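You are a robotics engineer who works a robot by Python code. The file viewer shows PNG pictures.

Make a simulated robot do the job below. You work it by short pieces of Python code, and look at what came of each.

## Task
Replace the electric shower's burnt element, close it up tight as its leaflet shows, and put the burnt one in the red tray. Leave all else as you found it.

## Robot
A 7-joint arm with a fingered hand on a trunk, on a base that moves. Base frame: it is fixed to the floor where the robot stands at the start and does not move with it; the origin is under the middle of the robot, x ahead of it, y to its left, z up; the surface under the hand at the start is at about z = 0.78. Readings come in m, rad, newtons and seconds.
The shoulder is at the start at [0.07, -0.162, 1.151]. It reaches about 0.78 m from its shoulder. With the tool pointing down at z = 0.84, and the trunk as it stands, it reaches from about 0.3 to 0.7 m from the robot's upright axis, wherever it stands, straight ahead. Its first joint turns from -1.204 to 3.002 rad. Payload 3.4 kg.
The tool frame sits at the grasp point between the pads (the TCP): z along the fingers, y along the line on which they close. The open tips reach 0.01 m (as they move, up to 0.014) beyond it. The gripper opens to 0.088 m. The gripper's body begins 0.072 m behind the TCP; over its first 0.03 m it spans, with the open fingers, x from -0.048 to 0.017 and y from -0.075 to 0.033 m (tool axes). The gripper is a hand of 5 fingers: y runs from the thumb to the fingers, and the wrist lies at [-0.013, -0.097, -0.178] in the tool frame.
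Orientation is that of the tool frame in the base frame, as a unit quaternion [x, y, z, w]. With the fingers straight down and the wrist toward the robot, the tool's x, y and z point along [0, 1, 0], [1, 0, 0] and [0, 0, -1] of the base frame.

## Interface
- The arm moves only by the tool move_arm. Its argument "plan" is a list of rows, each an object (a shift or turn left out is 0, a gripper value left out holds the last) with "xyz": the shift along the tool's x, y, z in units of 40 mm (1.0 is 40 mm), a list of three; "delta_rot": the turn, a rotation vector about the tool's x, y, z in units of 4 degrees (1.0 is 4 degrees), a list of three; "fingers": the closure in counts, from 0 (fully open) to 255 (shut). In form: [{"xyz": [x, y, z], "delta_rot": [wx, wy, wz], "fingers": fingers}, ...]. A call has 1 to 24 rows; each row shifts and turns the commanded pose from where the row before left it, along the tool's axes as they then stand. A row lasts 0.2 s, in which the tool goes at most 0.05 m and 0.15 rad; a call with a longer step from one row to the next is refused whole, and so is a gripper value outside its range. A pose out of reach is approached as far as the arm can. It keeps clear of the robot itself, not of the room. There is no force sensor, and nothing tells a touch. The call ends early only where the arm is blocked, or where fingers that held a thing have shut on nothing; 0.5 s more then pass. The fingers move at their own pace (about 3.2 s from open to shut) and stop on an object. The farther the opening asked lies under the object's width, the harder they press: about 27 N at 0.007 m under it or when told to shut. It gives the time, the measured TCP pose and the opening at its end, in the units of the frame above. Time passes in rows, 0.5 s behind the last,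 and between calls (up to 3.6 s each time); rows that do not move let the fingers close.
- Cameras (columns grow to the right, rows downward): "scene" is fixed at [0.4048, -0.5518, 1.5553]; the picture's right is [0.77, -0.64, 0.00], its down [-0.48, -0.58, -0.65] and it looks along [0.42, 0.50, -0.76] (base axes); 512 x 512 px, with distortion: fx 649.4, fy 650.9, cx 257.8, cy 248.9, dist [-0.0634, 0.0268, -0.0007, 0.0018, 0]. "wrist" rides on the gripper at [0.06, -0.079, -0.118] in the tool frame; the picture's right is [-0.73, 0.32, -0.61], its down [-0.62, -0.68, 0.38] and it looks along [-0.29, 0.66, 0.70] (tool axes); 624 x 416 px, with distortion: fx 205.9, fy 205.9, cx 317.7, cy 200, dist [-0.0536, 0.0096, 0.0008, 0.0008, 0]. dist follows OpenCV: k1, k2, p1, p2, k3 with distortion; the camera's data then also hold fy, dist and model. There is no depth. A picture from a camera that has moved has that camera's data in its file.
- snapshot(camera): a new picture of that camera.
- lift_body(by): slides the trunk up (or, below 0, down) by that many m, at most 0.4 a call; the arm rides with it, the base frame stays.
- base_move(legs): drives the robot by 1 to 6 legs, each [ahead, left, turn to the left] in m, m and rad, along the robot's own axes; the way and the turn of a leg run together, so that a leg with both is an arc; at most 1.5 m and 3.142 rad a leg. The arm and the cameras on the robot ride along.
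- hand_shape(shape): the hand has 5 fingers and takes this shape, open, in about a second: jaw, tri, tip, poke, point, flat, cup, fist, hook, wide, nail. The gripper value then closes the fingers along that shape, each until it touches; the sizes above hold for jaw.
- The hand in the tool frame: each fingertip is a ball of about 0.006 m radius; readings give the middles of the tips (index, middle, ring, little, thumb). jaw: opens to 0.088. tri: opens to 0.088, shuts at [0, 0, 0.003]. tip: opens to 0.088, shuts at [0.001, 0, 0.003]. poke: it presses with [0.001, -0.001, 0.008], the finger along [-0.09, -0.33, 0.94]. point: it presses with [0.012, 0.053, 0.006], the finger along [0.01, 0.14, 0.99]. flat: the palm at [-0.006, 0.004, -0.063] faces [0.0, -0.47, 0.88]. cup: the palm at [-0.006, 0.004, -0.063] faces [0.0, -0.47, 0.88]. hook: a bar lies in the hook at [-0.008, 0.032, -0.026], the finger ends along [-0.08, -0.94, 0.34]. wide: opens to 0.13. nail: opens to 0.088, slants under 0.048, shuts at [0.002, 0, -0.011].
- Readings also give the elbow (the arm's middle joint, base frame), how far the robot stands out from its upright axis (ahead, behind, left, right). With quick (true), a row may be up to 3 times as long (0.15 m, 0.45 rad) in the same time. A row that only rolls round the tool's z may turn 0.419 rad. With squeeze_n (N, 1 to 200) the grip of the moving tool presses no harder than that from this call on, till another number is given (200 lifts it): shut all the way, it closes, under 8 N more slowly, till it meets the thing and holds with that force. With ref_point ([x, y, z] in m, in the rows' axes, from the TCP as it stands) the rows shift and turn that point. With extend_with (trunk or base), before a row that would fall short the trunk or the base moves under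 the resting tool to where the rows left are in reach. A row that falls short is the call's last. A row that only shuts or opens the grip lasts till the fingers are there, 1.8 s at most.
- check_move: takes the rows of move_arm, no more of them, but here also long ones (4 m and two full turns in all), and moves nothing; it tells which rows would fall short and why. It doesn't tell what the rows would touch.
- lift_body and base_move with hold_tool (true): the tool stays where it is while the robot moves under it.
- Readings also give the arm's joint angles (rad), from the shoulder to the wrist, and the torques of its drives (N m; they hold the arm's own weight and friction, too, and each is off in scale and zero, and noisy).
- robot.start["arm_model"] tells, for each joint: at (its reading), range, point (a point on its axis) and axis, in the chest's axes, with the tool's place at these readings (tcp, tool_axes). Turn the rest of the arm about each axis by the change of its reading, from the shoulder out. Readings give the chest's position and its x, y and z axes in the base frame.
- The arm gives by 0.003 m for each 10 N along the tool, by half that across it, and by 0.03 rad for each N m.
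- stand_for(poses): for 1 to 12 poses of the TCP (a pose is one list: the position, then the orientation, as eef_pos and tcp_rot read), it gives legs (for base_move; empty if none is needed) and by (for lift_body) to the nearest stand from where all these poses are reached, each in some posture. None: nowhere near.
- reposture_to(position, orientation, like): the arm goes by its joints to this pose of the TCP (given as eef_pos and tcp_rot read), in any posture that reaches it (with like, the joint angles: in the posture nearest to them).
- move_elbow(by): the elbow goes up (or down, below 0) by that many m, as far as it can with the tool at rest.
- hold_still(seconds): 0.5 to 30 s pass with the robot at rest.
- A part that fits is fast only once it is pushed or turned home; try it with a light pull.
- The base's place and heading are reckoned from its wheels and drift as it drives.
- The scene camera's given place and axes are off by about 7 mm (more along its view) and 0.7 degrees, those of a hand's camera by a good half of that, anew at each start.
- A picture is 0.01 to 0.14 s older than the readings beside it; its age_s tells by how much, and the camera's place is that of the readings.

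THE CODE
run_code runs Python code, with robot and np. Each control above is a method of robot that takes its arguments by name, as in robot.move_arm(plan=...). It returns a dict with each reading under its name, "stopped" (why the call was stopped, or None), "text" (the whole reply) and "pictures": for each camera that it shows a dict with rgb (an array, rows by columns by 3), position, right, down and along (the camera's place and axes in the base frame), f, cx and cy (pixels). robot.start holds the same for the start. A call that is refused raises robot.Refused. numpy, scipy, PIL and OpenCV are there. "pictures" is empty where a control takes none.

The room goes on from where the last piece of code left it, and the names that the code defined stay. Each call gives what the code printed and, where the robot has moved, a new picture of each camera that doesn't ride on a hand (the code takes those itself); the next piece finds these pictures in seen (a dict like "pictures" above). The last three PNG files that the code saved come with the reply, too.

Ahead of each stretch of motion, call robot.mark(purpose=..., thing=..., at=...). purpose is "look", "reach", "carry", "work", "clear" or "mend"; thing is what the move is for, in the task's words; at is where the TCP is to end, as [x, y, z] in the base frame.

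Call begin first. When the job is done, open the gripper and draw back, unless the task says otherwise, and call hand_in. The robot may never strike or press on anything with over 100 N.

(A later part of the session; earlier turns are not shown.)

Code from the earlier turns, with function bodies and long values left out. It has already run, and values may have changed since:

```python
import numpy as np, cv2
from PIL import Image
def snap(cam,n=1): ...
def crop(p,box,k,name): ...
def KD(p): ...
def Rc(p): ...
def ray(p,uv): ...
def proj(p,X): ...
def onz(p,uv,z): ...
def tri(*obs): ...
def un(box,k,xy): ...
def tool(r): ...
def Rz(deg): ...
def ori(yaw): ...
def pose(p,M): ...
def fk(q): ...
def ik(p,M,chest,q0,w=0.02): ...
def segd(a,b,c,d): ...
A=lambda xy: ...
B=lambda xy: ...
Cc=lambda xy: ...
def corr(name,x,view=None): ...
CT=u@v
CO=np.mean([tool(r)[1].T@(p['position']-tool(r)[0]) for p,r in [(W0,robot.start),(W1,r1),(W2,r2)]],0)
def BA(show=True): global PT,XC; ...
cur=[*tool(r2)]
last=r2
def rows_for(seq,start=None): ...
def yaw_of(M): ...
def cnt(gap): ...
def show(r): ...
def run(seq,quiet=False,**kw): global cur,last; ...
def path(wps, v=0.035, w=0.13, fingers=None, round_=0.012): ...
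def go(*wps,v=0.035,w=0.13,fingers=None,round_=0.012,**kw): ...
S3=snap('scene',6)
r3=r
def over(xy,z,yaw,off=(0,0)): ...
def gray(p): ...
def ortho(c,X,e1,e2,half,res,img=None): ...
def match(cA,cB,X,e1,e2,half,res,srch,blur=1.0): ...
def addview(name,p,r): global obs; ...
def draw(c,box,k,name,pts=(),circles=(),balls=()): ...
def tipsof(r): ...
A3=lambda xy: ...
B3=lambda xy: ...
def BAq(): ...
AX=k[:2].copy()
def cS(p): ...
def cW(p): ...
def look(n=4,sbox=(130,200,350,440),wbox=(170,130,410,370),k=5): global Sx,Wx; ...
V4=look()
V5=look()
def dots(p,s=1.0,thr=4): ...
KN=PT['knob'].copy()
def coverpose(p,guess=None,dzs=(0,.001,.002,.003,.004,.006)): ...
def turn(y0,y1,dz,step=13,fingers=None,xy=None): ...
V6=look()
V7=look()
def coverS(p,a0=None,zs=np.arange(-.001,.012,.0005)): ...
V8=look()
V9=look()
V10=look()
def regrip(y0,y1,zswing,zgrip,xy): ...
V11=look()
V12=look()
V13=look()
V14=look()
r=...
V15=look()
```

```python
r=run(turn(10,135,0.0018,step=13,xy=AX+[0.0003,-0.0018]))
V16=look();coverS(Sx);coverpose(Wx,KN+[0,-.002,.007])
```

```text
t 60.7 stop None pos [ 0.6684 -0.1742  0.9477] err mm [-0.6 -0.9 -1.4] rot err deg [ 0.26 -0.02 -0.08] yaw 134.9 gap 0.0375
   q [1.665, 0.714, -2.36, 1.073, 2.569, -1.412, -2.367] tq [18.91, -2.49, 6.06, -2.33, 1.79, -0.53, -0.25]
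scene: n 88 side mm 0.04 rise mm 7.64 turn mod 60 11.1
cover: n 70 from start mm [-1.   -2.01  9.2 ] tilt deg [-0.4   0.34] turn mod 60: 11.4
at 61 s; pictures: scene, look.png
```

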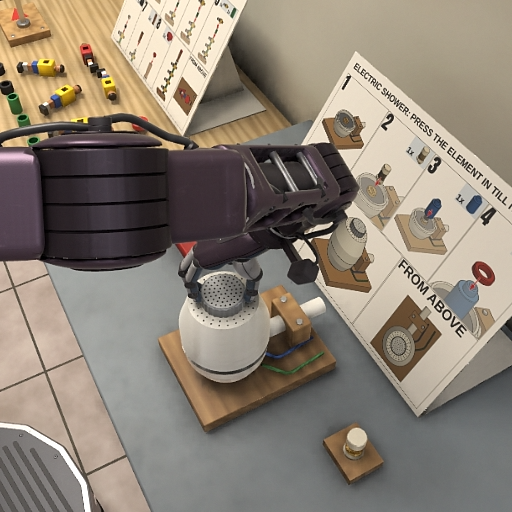

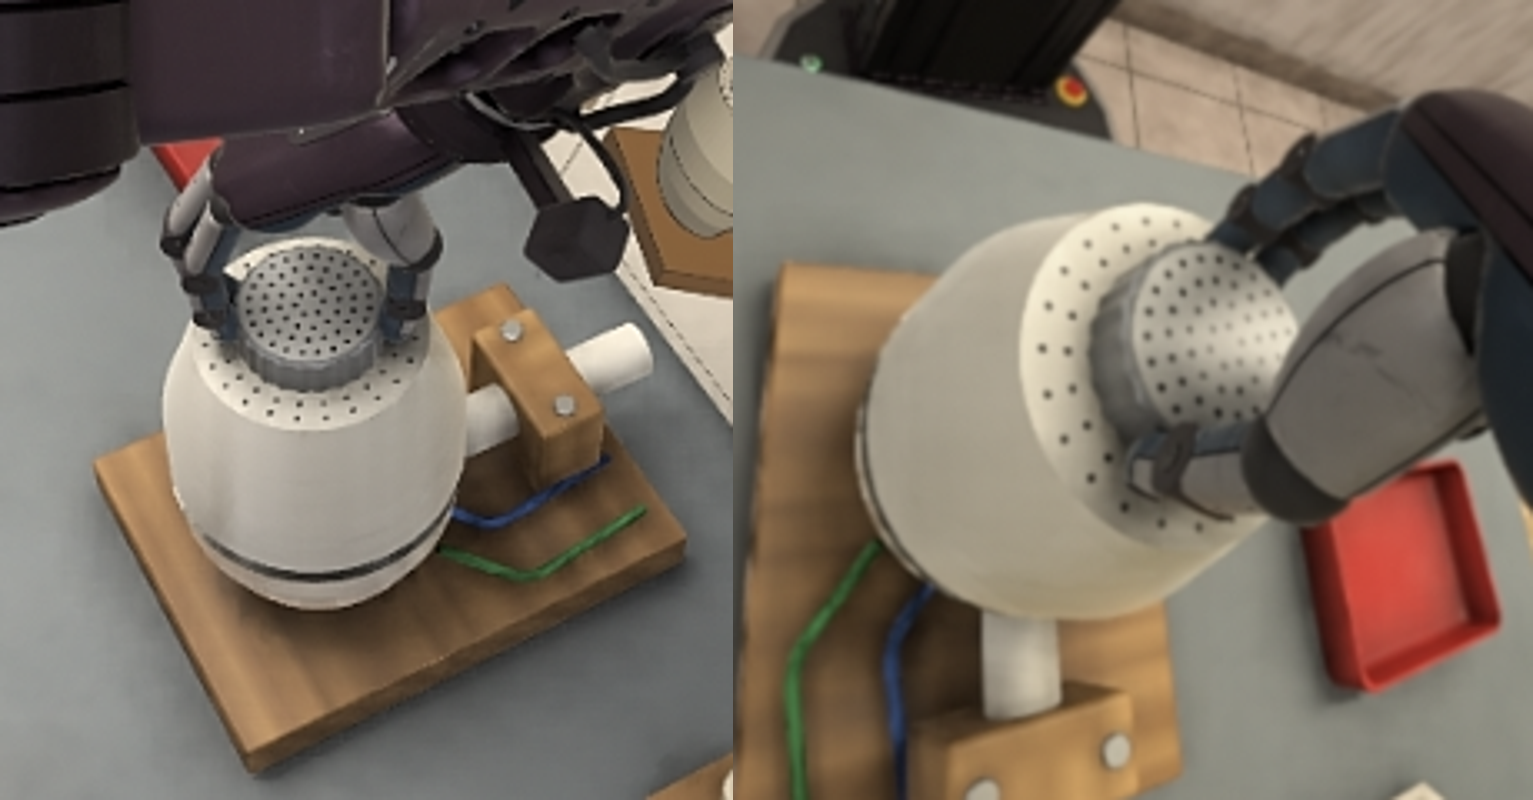

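```python
r=regrip(135,-50,0.947,0.9441,AX+[0.0012,-0.0015]);print(r['fingertips'])
if not r['stopped']:
    r=run(turn(-50,15,0.0048,step=13,xy=AX+[0.0003,-0.002]))
V17=look();coverS(Sx);coverpose(Wx,KN+[0,-.002,.008]);print(r['robot x, y, heading'])
```

```text
t 66.8 stop None pos [ 0.6692 -0.1711  0.947 ] err mm [-0.7  1.9  2.9] rot err deg [ 0.22  0.08 -0.12] yaw -50.1 gap 0.0406
   q [1.646, 0.935, -2.164, 2.021, 0.777, -1.408, 2.199] tq [11.49, 0.84, 3.83, -0.35, -0.29, -0.41, -0.21]
[[0.0068, 0.0291, 0.0024], [-0.0081, 0.0304, 0.0026], [-0.0204, -0.0056, -0.0502], [-0.0303, -0.007, -0.0546], [0.0003, -0.029, 0.0032]]
t 68.4 stop None pos [ 0.6679 -0.1719  0.9472] err mm [-1.1  1.6 -1.7] rot err deg [-0.25  0.05 -0.14] yaw 14.9 gap 0.0381
   q [1.805, 1.211, -2.347, 1.988, 0.775, -0.548, 0.995] tq [12.86, -1.33, 6.92, -0.76, -0.47, 0.43, -0.13]
scene: n 56 side mm 0.06 rise mm 7.93 turn mod 60 14.1
cover: n 71 from start mm [-0.88 -1.12  8.61] tilt deg [0.26 0.25] turn mod 60: 14.9
[0.2015, 0.1018, 0.004]
at 68 s; pictures: scene, look.png
```

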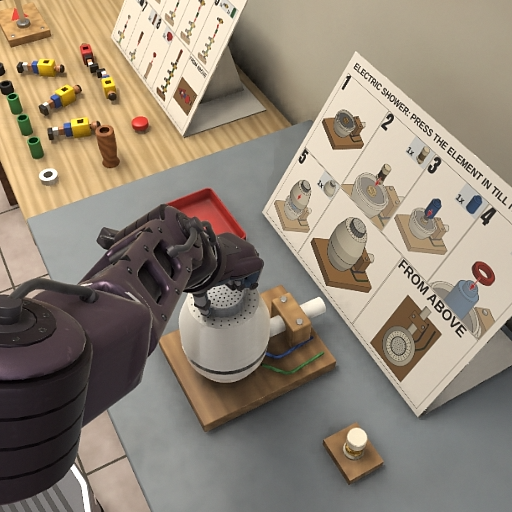

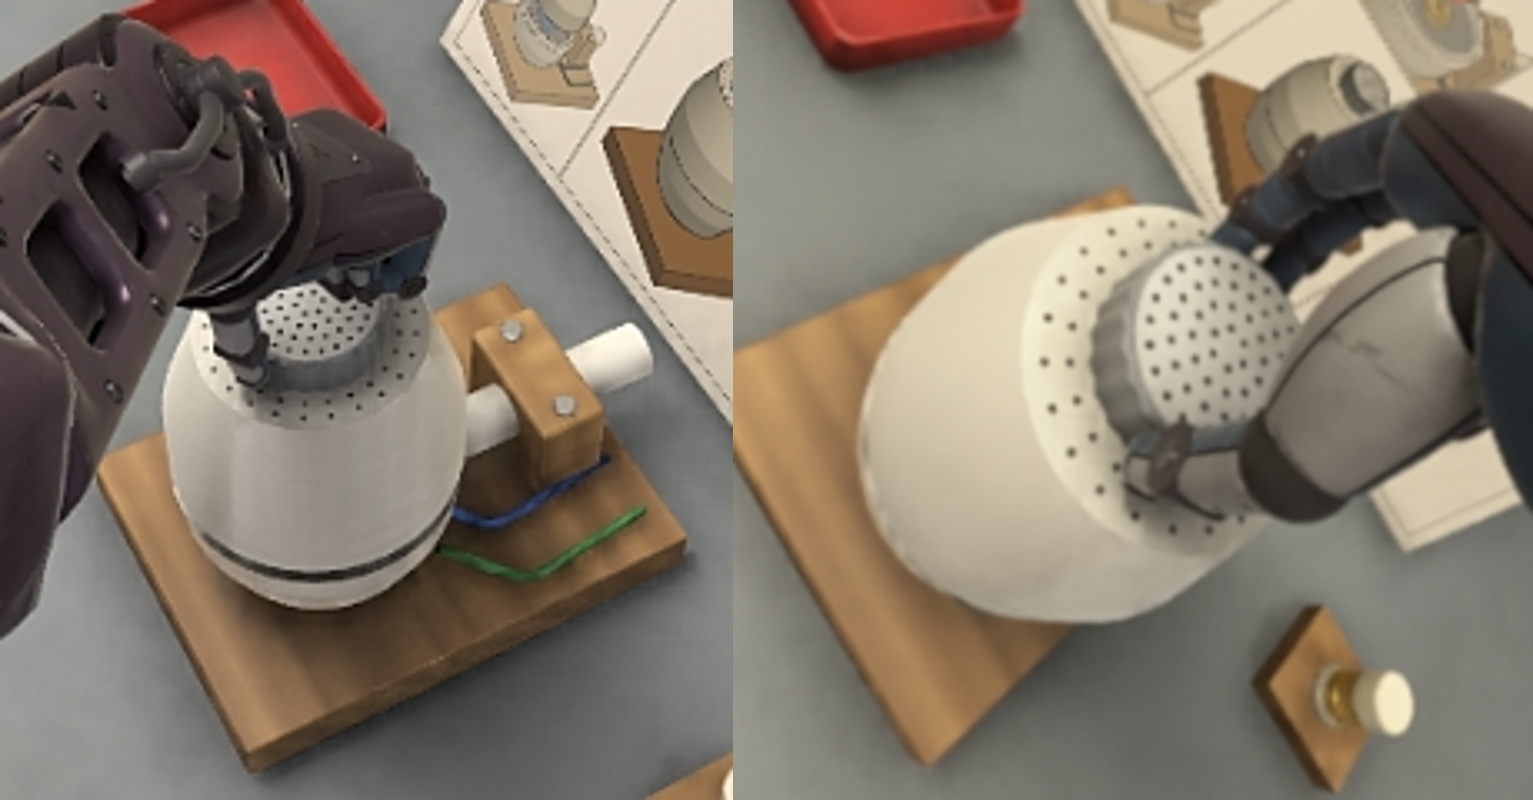

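```python
r=run(turn(15,135,0.0018,step=13,xy=AX+[0.0003,-0.0018]))
V18=look();coverS(Sx,zs=np.arange(.007,.016,.0005));coverpose(Wx,KN+[0,-.002,.009])
```

```text
t 71.0 stop None pos [ 0.669  -0.1719  0.952 ] err mm [-0.   1.4  1.3] rot err deg [0.36 0.03 0.03] yaw 135.0 gap 0.0383
   q [1.655, 0.733, -2.306, 1.086, 2.529, -1.428, -2.339] tq [13.95, -0.45, 3.15, -1.01, 0.4, -0.3, 0.0]
scene: n 16 side mm 0.18 rise mm 14.86 turn mod 60 28.5
cover: n 70 from start mm [ 1.64 -0.67 16.4 ] tilt deg [0.13 0.59] turn mod 60: 18.5
at 71 s; pictures: scene, look.png
```

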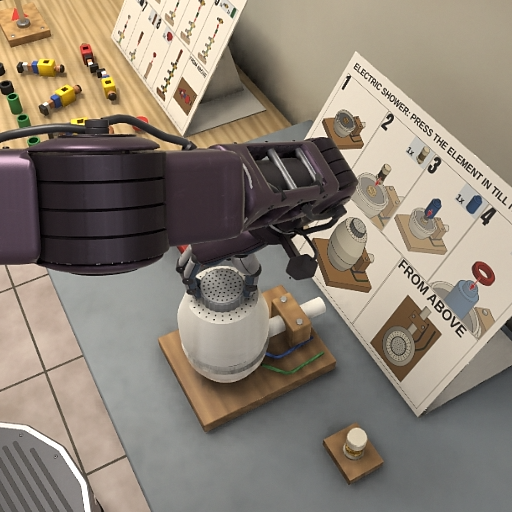

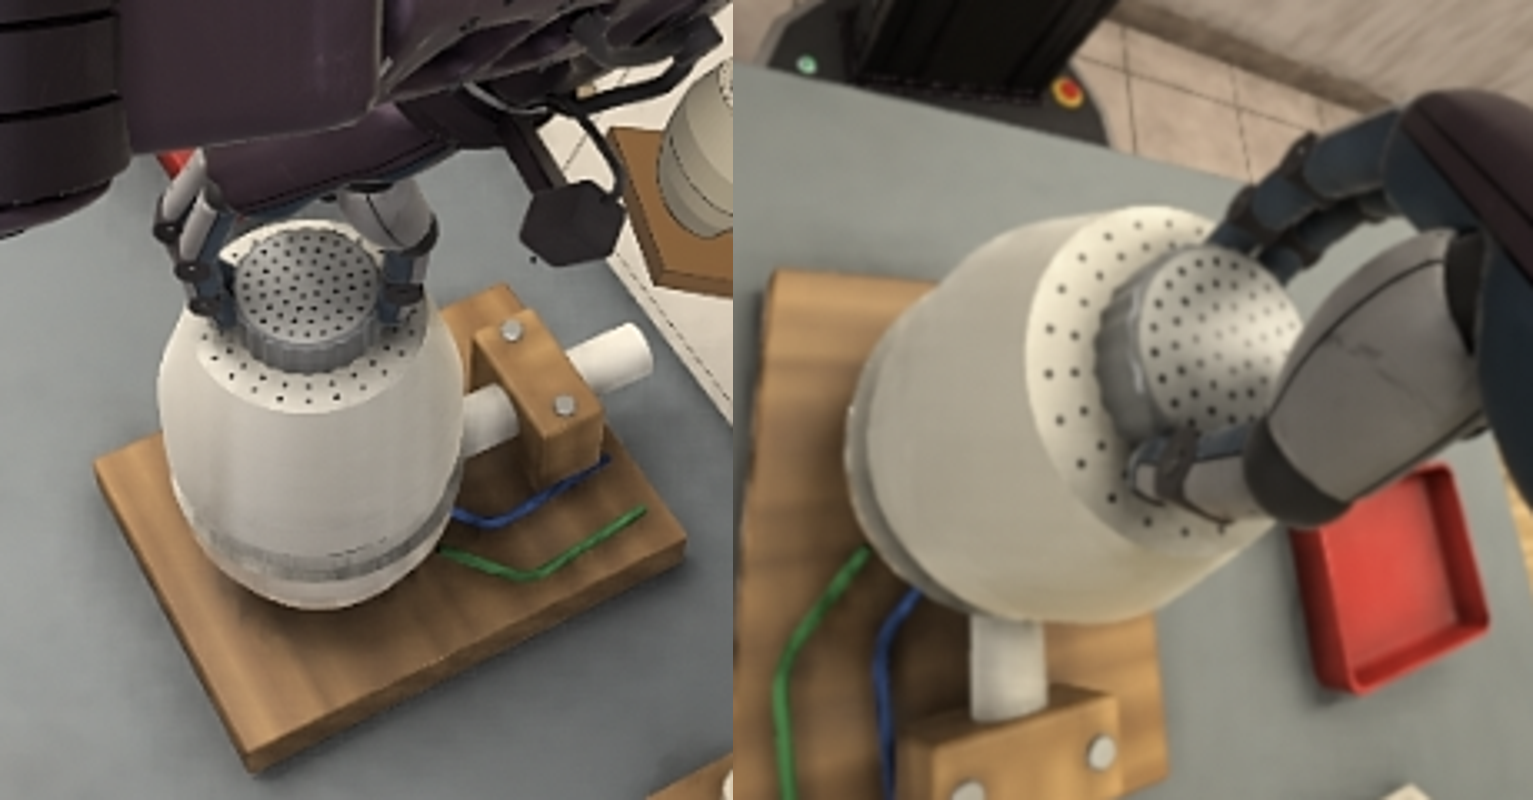

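```python
def tcp_of(p):
    T=Rc(p)@CT.T;return np.array(p['position'])-T@CO,T
for V in (V4,V5,V6,V7,V8,V9,V10,V11,V12,V13,V14,V15,V16,V17,V18): print(tcp_of(V[1])[0],V[2]['eef_pos'])
s=robot.snapshot(camera='wrist');print(s.keys(),s['text']);print(tcp_of(s['pictures']['wrist']))
print(cur[0]);print(last['text'])
```

```text
[ 0.6698 -0.1706  0.9382] [0.6694, -0.1722, 0.9381]
[ 0.6694 -0.1703  0.9386] [0.6698, -0.1714, 0.9383]
[ 0.6684 -0.1715  0.9386] [0.6695, -0.1721, 0.9405]
[ 0.6677 -0.1733  0.9391] [0.6683, -0.1729, 0.9391]
[ 0.6678 -0.1733  0.9395] [0.6684, -0.1729, 0.9395]
[ 0.6686 -0.1713  0.9392] [0.6678, -0.172, 0.9399]
[ 0.6687 -0.1741  0.9415] [0.6694, -0.1729, 0.941]
[ 0.667  -0.1728  0.9424] [0.6687, -0.1727, 0.9427]
[ 0.667  -0.1742  0.9439] [0.6692, -0.1736, 0.9444]
[ 0.6679 -0.173   0.9439] [0.6672, -0.1726, 0.9442]
[ 0.6681 -0.174   0.9454] [0.6693, -0.173, 0.9448]
[ 0.6668 -0.1707  0.9463] [0.6668, -0.1725, 0.9456]
[ 0.6673 -0.175   0.9483] [0.6684, -0.1742, 0.9477]
[ 0.6673 -0.1709  0.9468] [0.6679, -0.1719, 0.9472]
[ 0.6686 -0.174   0.954 ] [0.669, -0.1719, 0.952]
dict_keys(['stopped', 'text', 'taken', 'pictures']) taken
(array([ 0.6686, -0.174 ,  0.954 ]), array([[-0.7067, -0.7075,  0.0009],
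       [-0.7075,  0.7067,  0.0078],
       [-0.0061,  0.0049, -1.    ]]))
[ 0.669  -0.1733  0.9507]
time_s: 71.0
eef_pos: [0.669, -0.1719, 0.952]
tcp_rot: [-0.383, 0.924, 0.003, 0.001]
finger_gap: 0.0383
shape: tri
fingertips: [[0.0082, 0.0276, 0.0027], [-0.0066, 0.029, 0.0033], [-0.0203, -0.0035, -0.0548], [-0.0317, -0.0053, -0.0604], [-0.001, -0.0289, 0.0023]]
joint angles: [1.655, 0.733, -2.306, 1.086, 2.529, -1.428, -2.339]
joint torques: [13.95, -0.45, 3.15, -1.01, 0.4, -0.3, 0.0]
elbow: [0.5147, -0.2502, 1.2587]
joints allow a turn about the tool's z of: [1.396, 0.0]
trunk travel left (down, up): [-0.741, 0.199]
robot x, y, heading: [0.2015, 0.1018, 0.004]
stands out: [0.594, 0.261, 0.261, 0.429]
chest position: [0.2016, 0.0978, 1.2577]
chest axes: [[1.0, 0.001, -0.0012], [-0.001, 1.0, 0.0022], [0.0012, -0.0022, 1.0]]
at 71 s; pictures: none, as the robot has not moved
```

```python
COVER_XY=np.array([0.645,0.06])
robot.mark(purpose='carry',thing="electric shower's cover",at=[0.645,0.06,0.862])
a=AX+[-0.0005,-0.002]
sq=path([over(a,0.975,133),over(a,1.03,112)],v=0.014,round_=0)
print(robot.check_move(plan=rows_for(sq+[over(COVER_XY,1.0,60),over(COVER_XY,0.86,40)]))['text'])
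r=run(sq)
V19=look(sbox=(130,160,350,440));coverpose(Wx,tcp_of(Wx)[0]+[0.001,0.001,0.002])
```

```text
every row is in reach
fingertips at the last pose, as now bent (base frame): [[0.661, 0.085, 0.859], [0.671, 0.074, 0.859], [0.655, 0.043, 0.917], [0.66, 0.034, 0.922], [0.623, 0.042, 0.86]]
t 72.8 stop None pos [ 0.6678 -0.1741  1.0317] err mm [-0.4 -0.6  1.7] rot err deg [-0.11 -0.02  0.01] yaw 112.0 gap 0.0378
   q [1.834, 0.944, -2.189, 1.318, 2.489, -1.36, -1.859] tq [11.81, -2.57, 4.48, -1.58, 0.67, -0.17, -0.1]
cover: n 37 from start mm [ 2.52 -1.58 94.95] tilt deg [-0.67  1.58] turn mod 60: 38.1
at 73 s; pictures: scene, look.png
```

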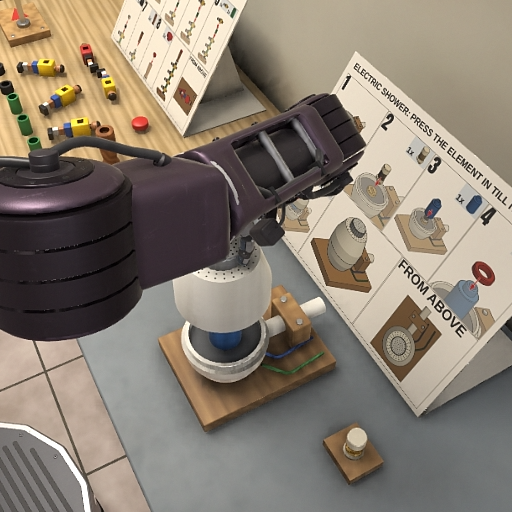

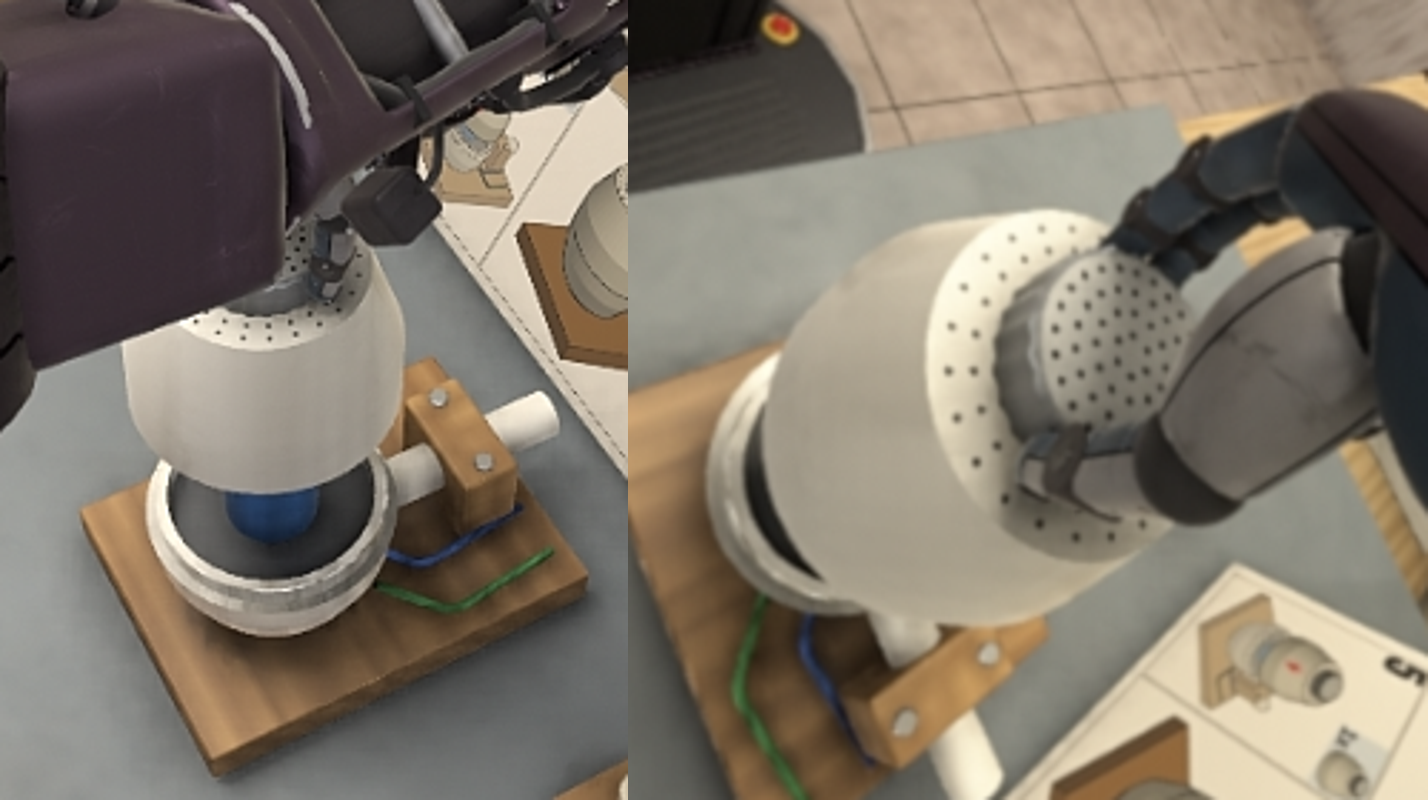

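```python
def draw(c,box,k,name,pts=(),circles=(),balls=(),n=72):
    im=np.array(Image.fromarray(c['rgb']).crop(box).resize(((box[2]-box[0])*k,(box[3]-box[1])*k),Image.BICUBIC))
    f=lambda uv:((np.array(uv)-box[:2]+.5)*k-.5)
    for X in pts: cv2.drawMarker(im,tuple(np.round(f(proj(c,X)[0])).astype(int).tolist()),(255,0,255),cv2.MARKER_CROSS,14,1)
    th=np.linspace(0,2*np.pi,n,endpoint=False);cols=[(0,255,0),(255,0,255),(0,255,255),(255,160,0),(255,255,0),(255,255,255)]
    for j,cc in enumerate(circles):
        X,rad=cc[:2];Q=rad*np.c_[np.cos(th),np.sin(th),0*th]
        if len(cc)>2:Q=Q@cc[2].T
        for q in f(proj(c,np.array(X)+Q)): cv2.circle(im,tuple(np.round(q).astype(int).tolist()),2,cols[j%6],-1)
    for X,rad in balls:
        d=X-c['position'];d/=np.linalg.norm(d);a=np.cross(d,[0,0,1]);a/=np.linalg.norm(a);b=np.cross(d,a)
        for q in f(proj(c,X+rad*(np.outer(np.cos(th[::3]),a)+np.outer(np.sin(th[::3]),b)))): cv2.circle(im,tuple(np.round(q).astype(int).tolist()),1,(255,255,0),-1)
    Image.fromarray(im).save(name)
ax=lambda z:np.r_[AX,z]
draw(cS(V16[0]),(170,300,280,392),12,'a.png',circles=[(ax(.8564),.056),(ax(.8564+.0076),.056)])
draw(cS(V19[0]),(170,300,280,392),12,'b.png',circles=[(ax(.8564),.056),(ax(.8684),.050),(ax(.8684),.046),(ax(.8564),.020)])
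draw(cW(V19[1]),(180,200,320,330),9,'c.png',circles=[(ax(.8564),.056),(ax(.8684),.050),(ax(.8684),.046)])
```

```text
at 73 s; pictures: a.png, b.png, c.png
```

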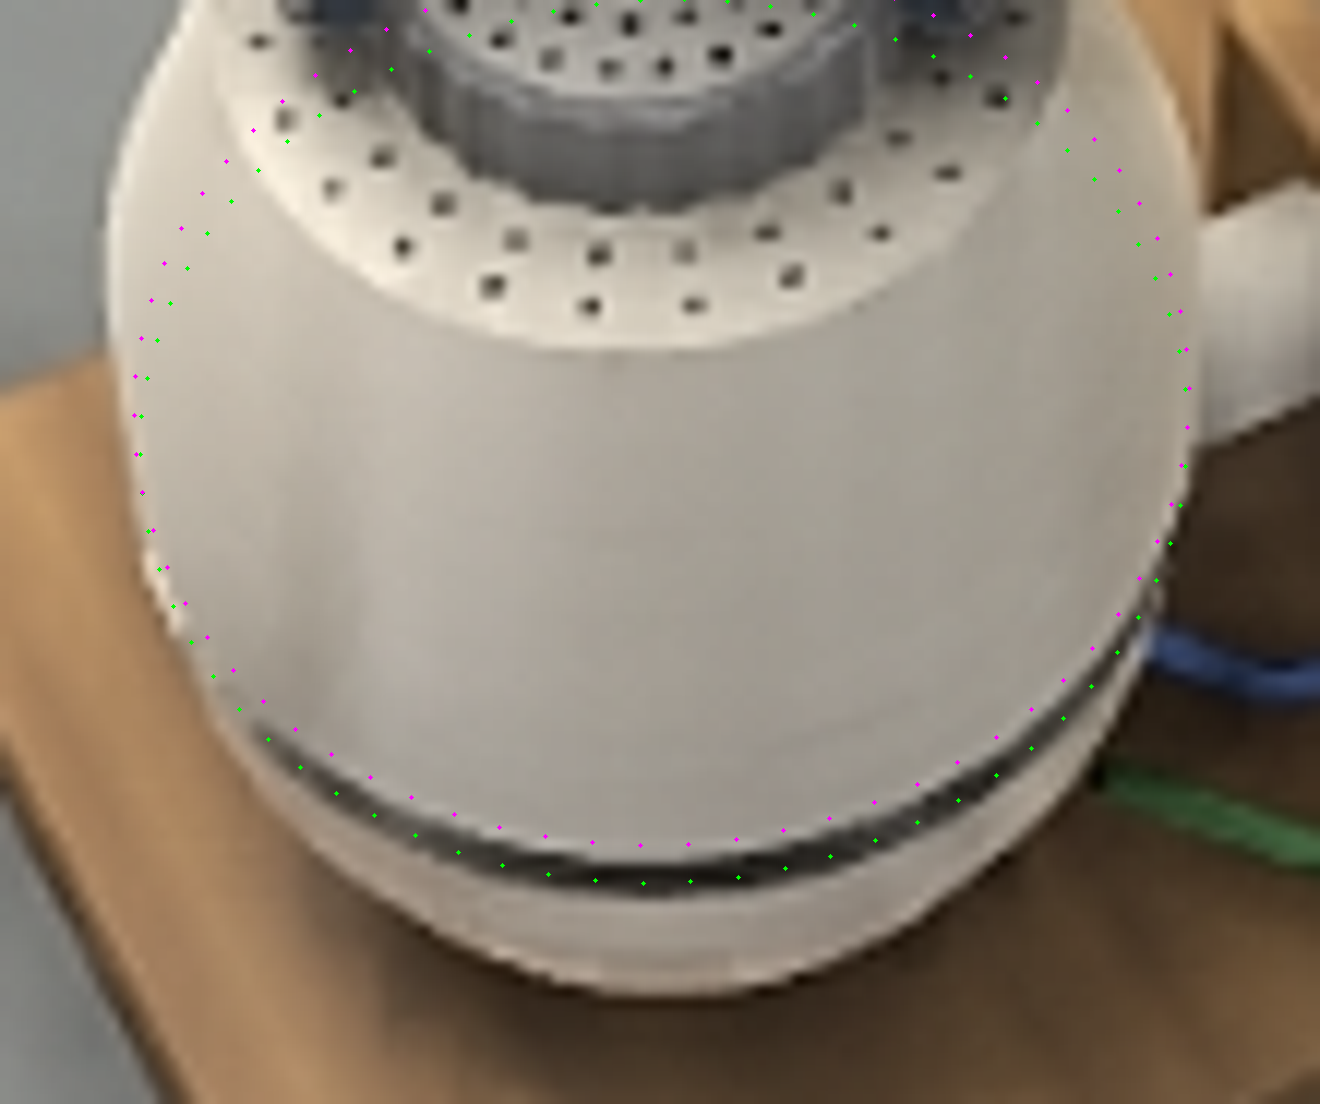

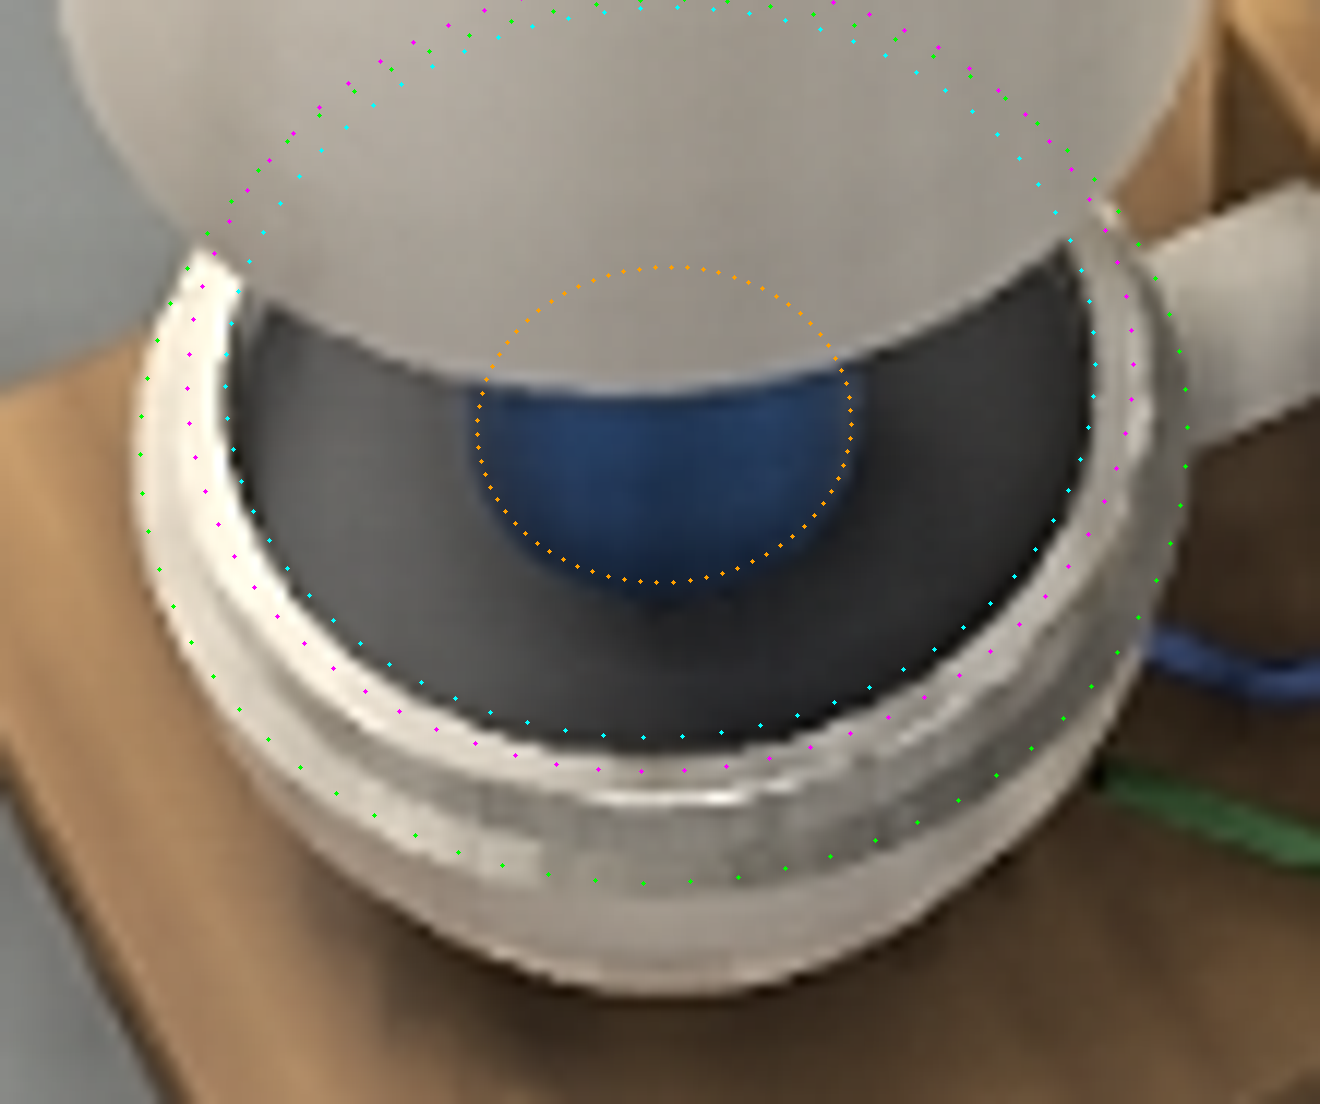

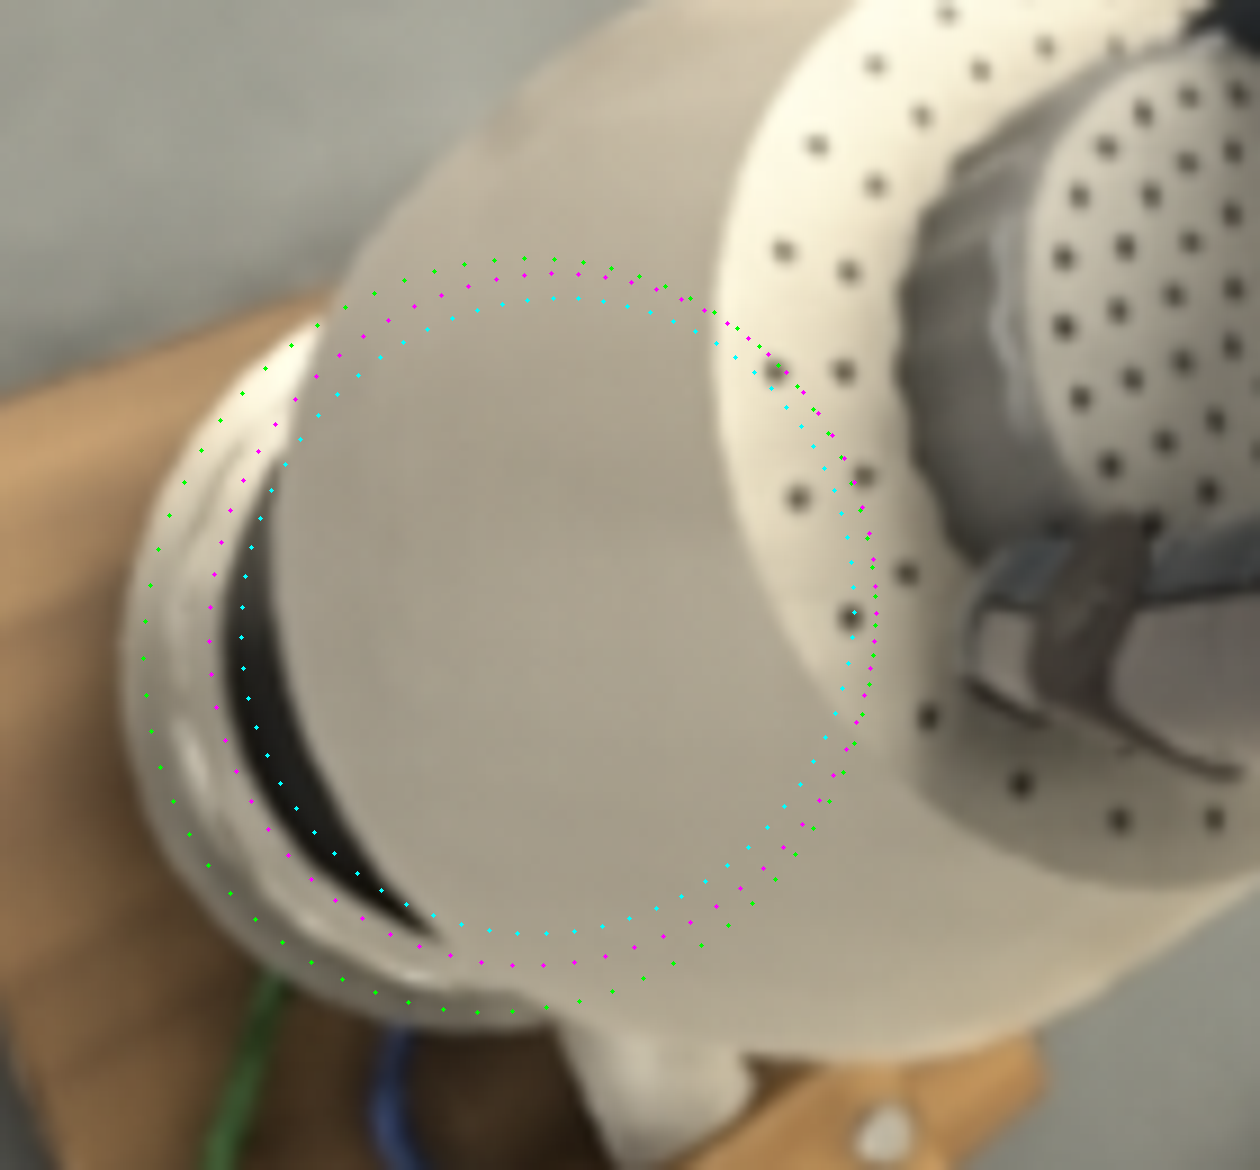

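```python
sq=path([over([0.655,-0.04],1.025,75),over(COVER_XY+[0,-0.005],0.95,50),over(COVER_XY,0.875,40)],round_=0.02)
sq+=[over(COVER_XY,z,40) for z in (0.868,0.864,0.861)]
r=run(sq)
V20=look(sbox=(30,160,350,440),wbox=(130,130,450,416))
```

```text
t 76.0 stop None pos [0.6447 0.0607 0.8633] err mm [-0.3  0.7  2.3] rot err deg [ 0.06 -0.15  0.2 ] yaw 40.2 gap 0.0378
   q [1.227, 0.681, -1.918, 1.915, 0.476, -0.726, 1.063] tq [10.98, 0.62, 4.49, 1.16, -0.24, 0.3, -0.1]
at 76 s; pictures: scene, look.png
```

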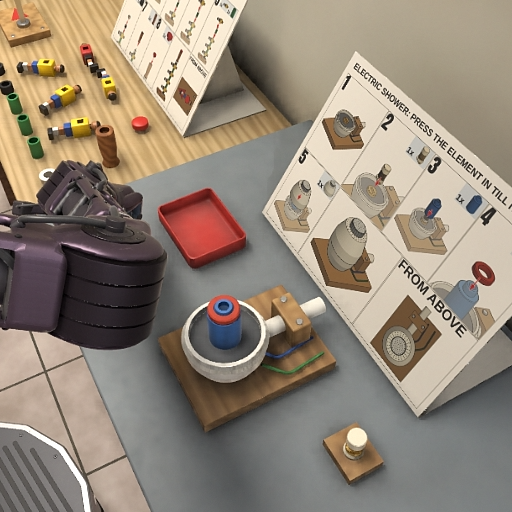

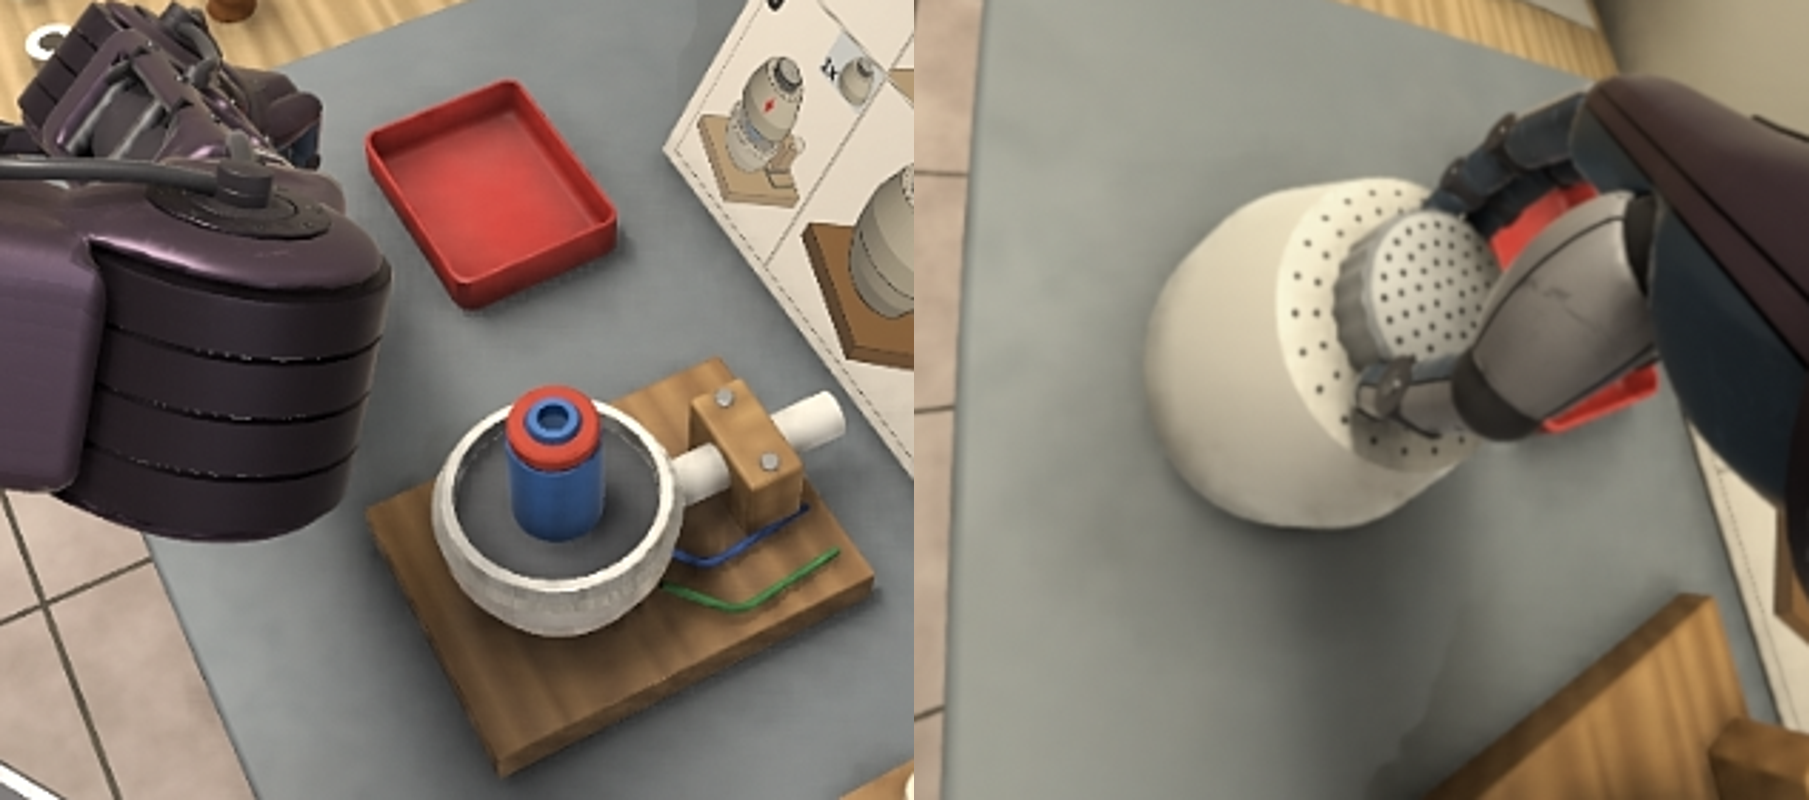

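```python
r=run([over(COVER_XY,0.858,40)])
V21=look(n=8);print(tcp_of(V20[1])[0],tcp_of(Wx)[0]);coverpose(Wx,tcp_of(Wx)[0]+[0.001,-0.001,0.002])
draw(cS(Sx),(175,280,275,385),13,'b.png',circles=[(ax(.8554),.021),(ax(.9104),.021),(ax(.9184),.02),(ax(.9224),.011),(ax(.8664),.0465)],n=36)
```

```text
t 76.5 stop None pos [0.6435 0.0621 0.8624] err mm [-1.5  2.1  4.4] rot err deg [ 0.01 -0.26  0.2 ] yaw 40.2 gap 0.0372
   q [1.222, 0.679, -1.916, 1.911, 0.471, -0.726, 1.065] tq [9.08, 1.53, 3.12, 0.51, 0.07, 0.16, -0.16]
[0.6444 0.0603 0.8645] [0.6434 0.0621 0.8625]
cover: n 32 from start mm [-22.18 230.21 -75.57] tilt deg [0.89 0.6 ] turn mod 60: 27.5
at 77 s; pictures: scene, look.png, b.png
```

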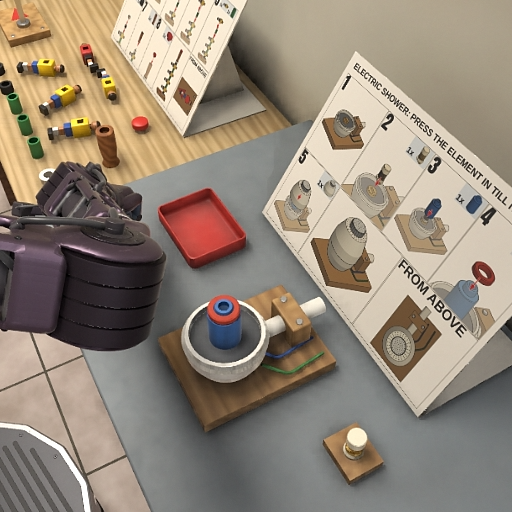

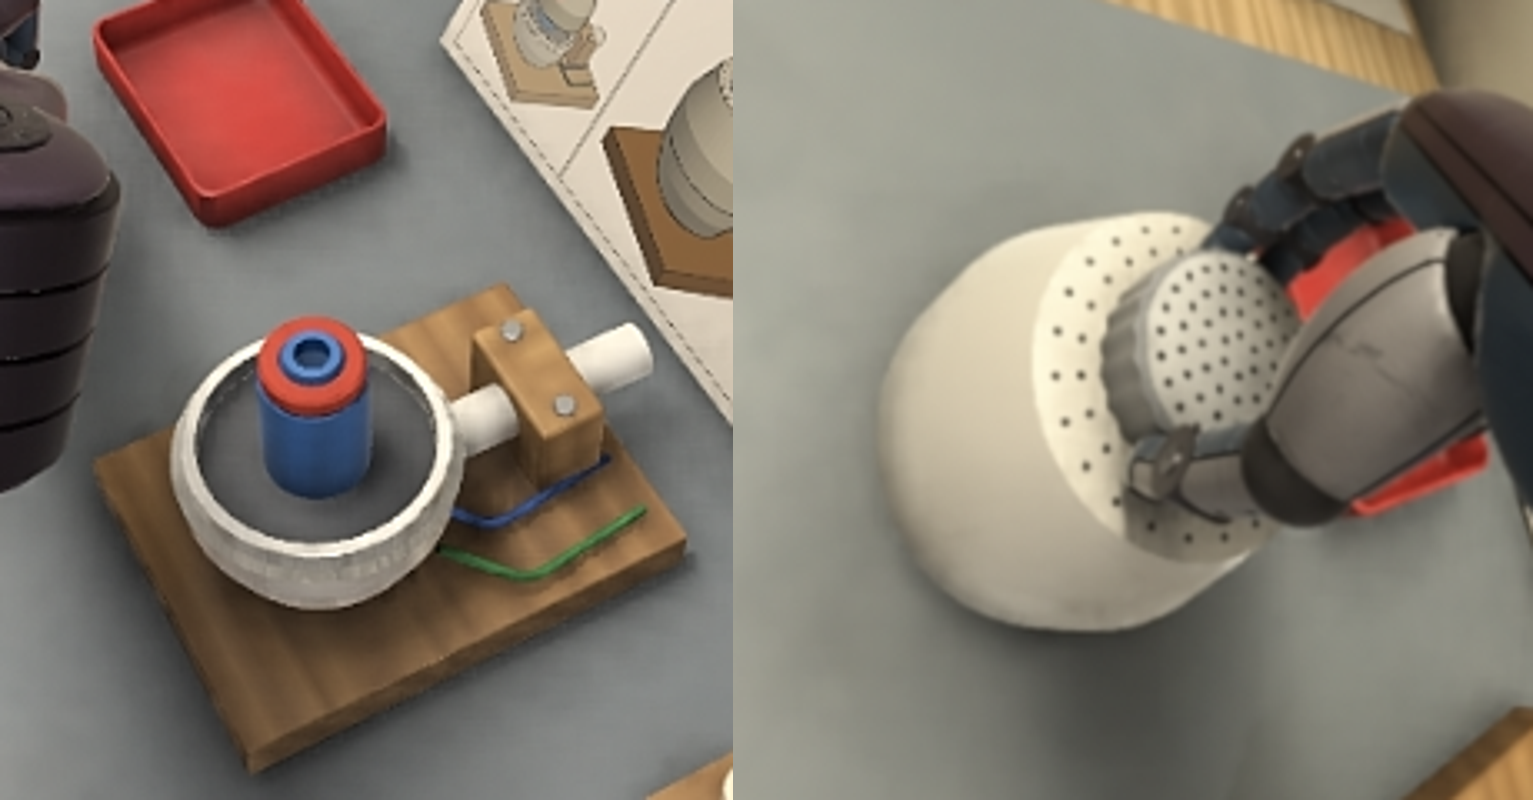

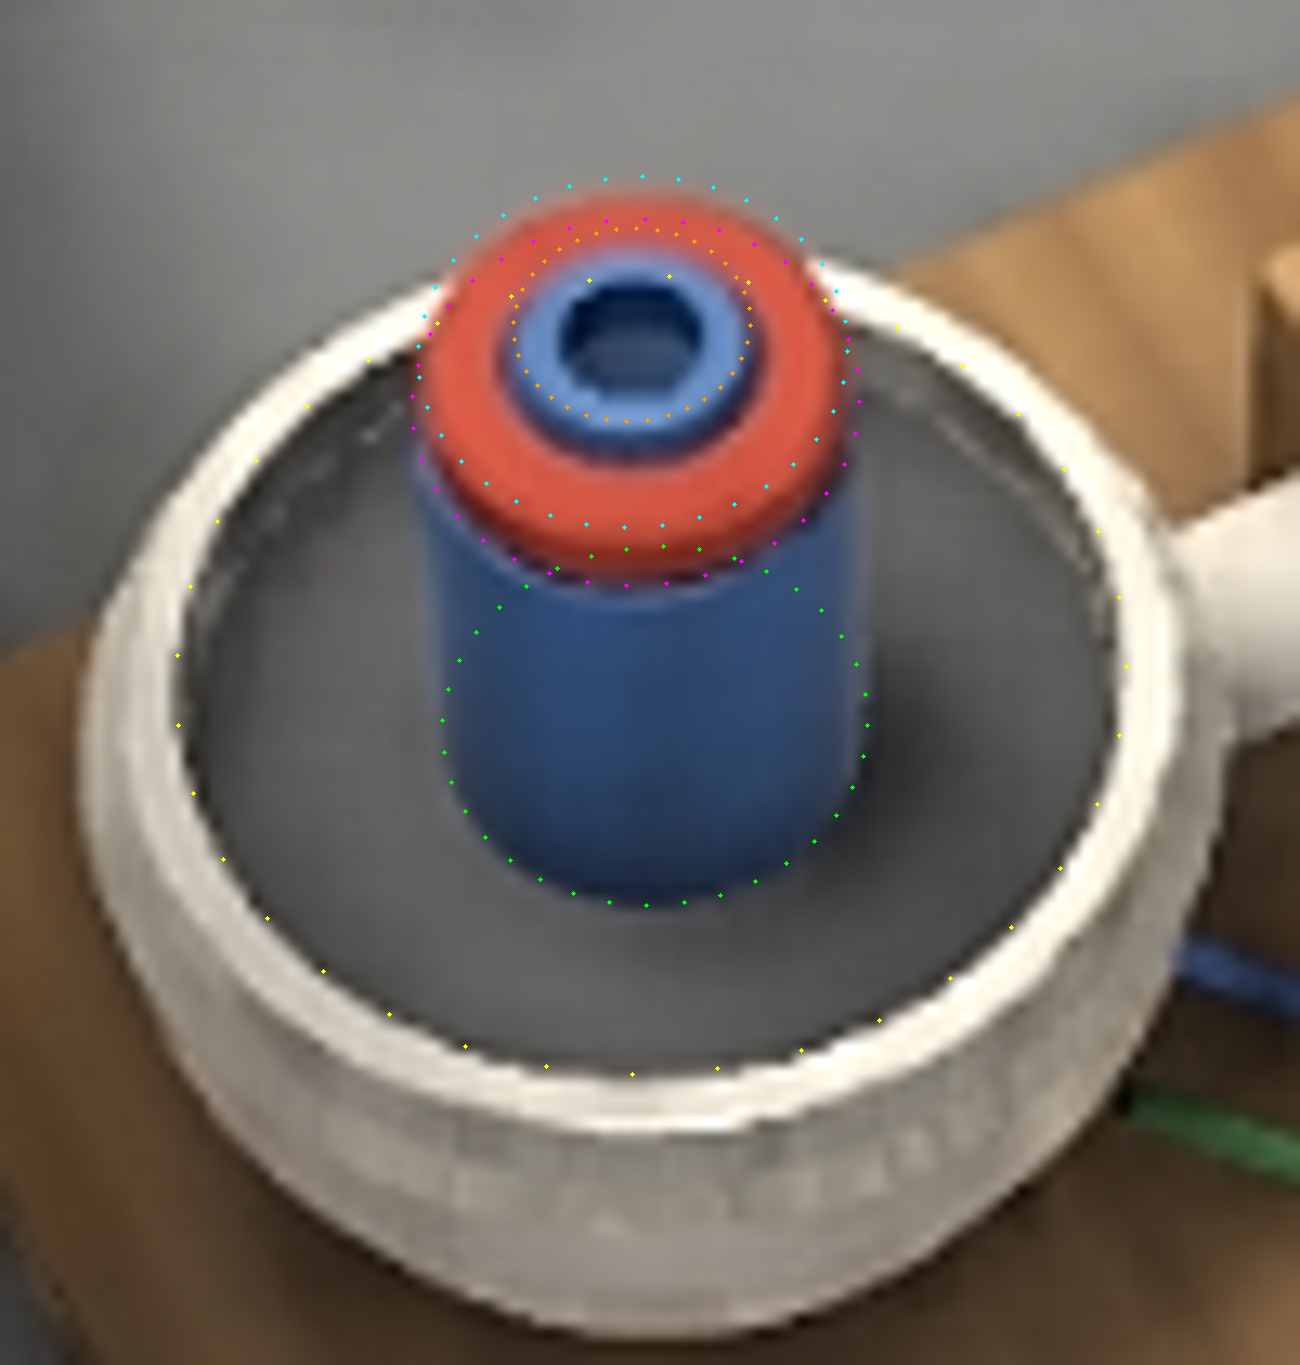

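```python
p3,M3=tool(r3)
for nm,uv,x in [('little PIP',(705,500),-.033),('ring PIP',(820,470),-.022),('little DIP',(550,410),-.032),('lit MCP',(735,290),-.037)]:
    o,d=ray(cS(S3),B3(uv));o=M3.T@(o-p3);d=M3.T@d;print(nm,o+d*(x-o[0])/d[0])
robot.mark(purpose='clear',thing="electric shower's cover",at=[0.645,0.055,0.91])
r=run([over(COVER_XY,0.860,40)+(cnt(0.066),),over(COVER_XY,0.860,40)+(cnt(0.066),)])
print(r['fingertips'])
V22=look()
```

```text
little PIP [-0.033   0.0106 -0.0256]
ring PIP [-0.022   0.0198 -0.0186]
little DIP [-0.032  -0.0048 -0.0351]
lit MCP [-0.037   0.0157 -0.0645]
t 77.4 stop None pos [0.6432 0.0617 0.8619] err mm [-1.8  1.7  1.9] rot err deg [-0.05 -0.1   0.2 ] yaw 40.2 gap 0.0673
   q [1.222, 0.681, -1.916, 1.913, 0.473, -0.726, 1.063] tq [11.34, 1.06, 4.31, 1.93, -0.11, 0.31, -0.11]
[[0.0081, 0.0393, 0.0047], [-0.0066, 0.0419, 0.0043], [-0.021, -0.0046, -0.0539], [-0.0301, -0.0061, -0.057], [0.0004, -0.0425, 0.0023]]
at 77 s; pictures: scene, look.png
```

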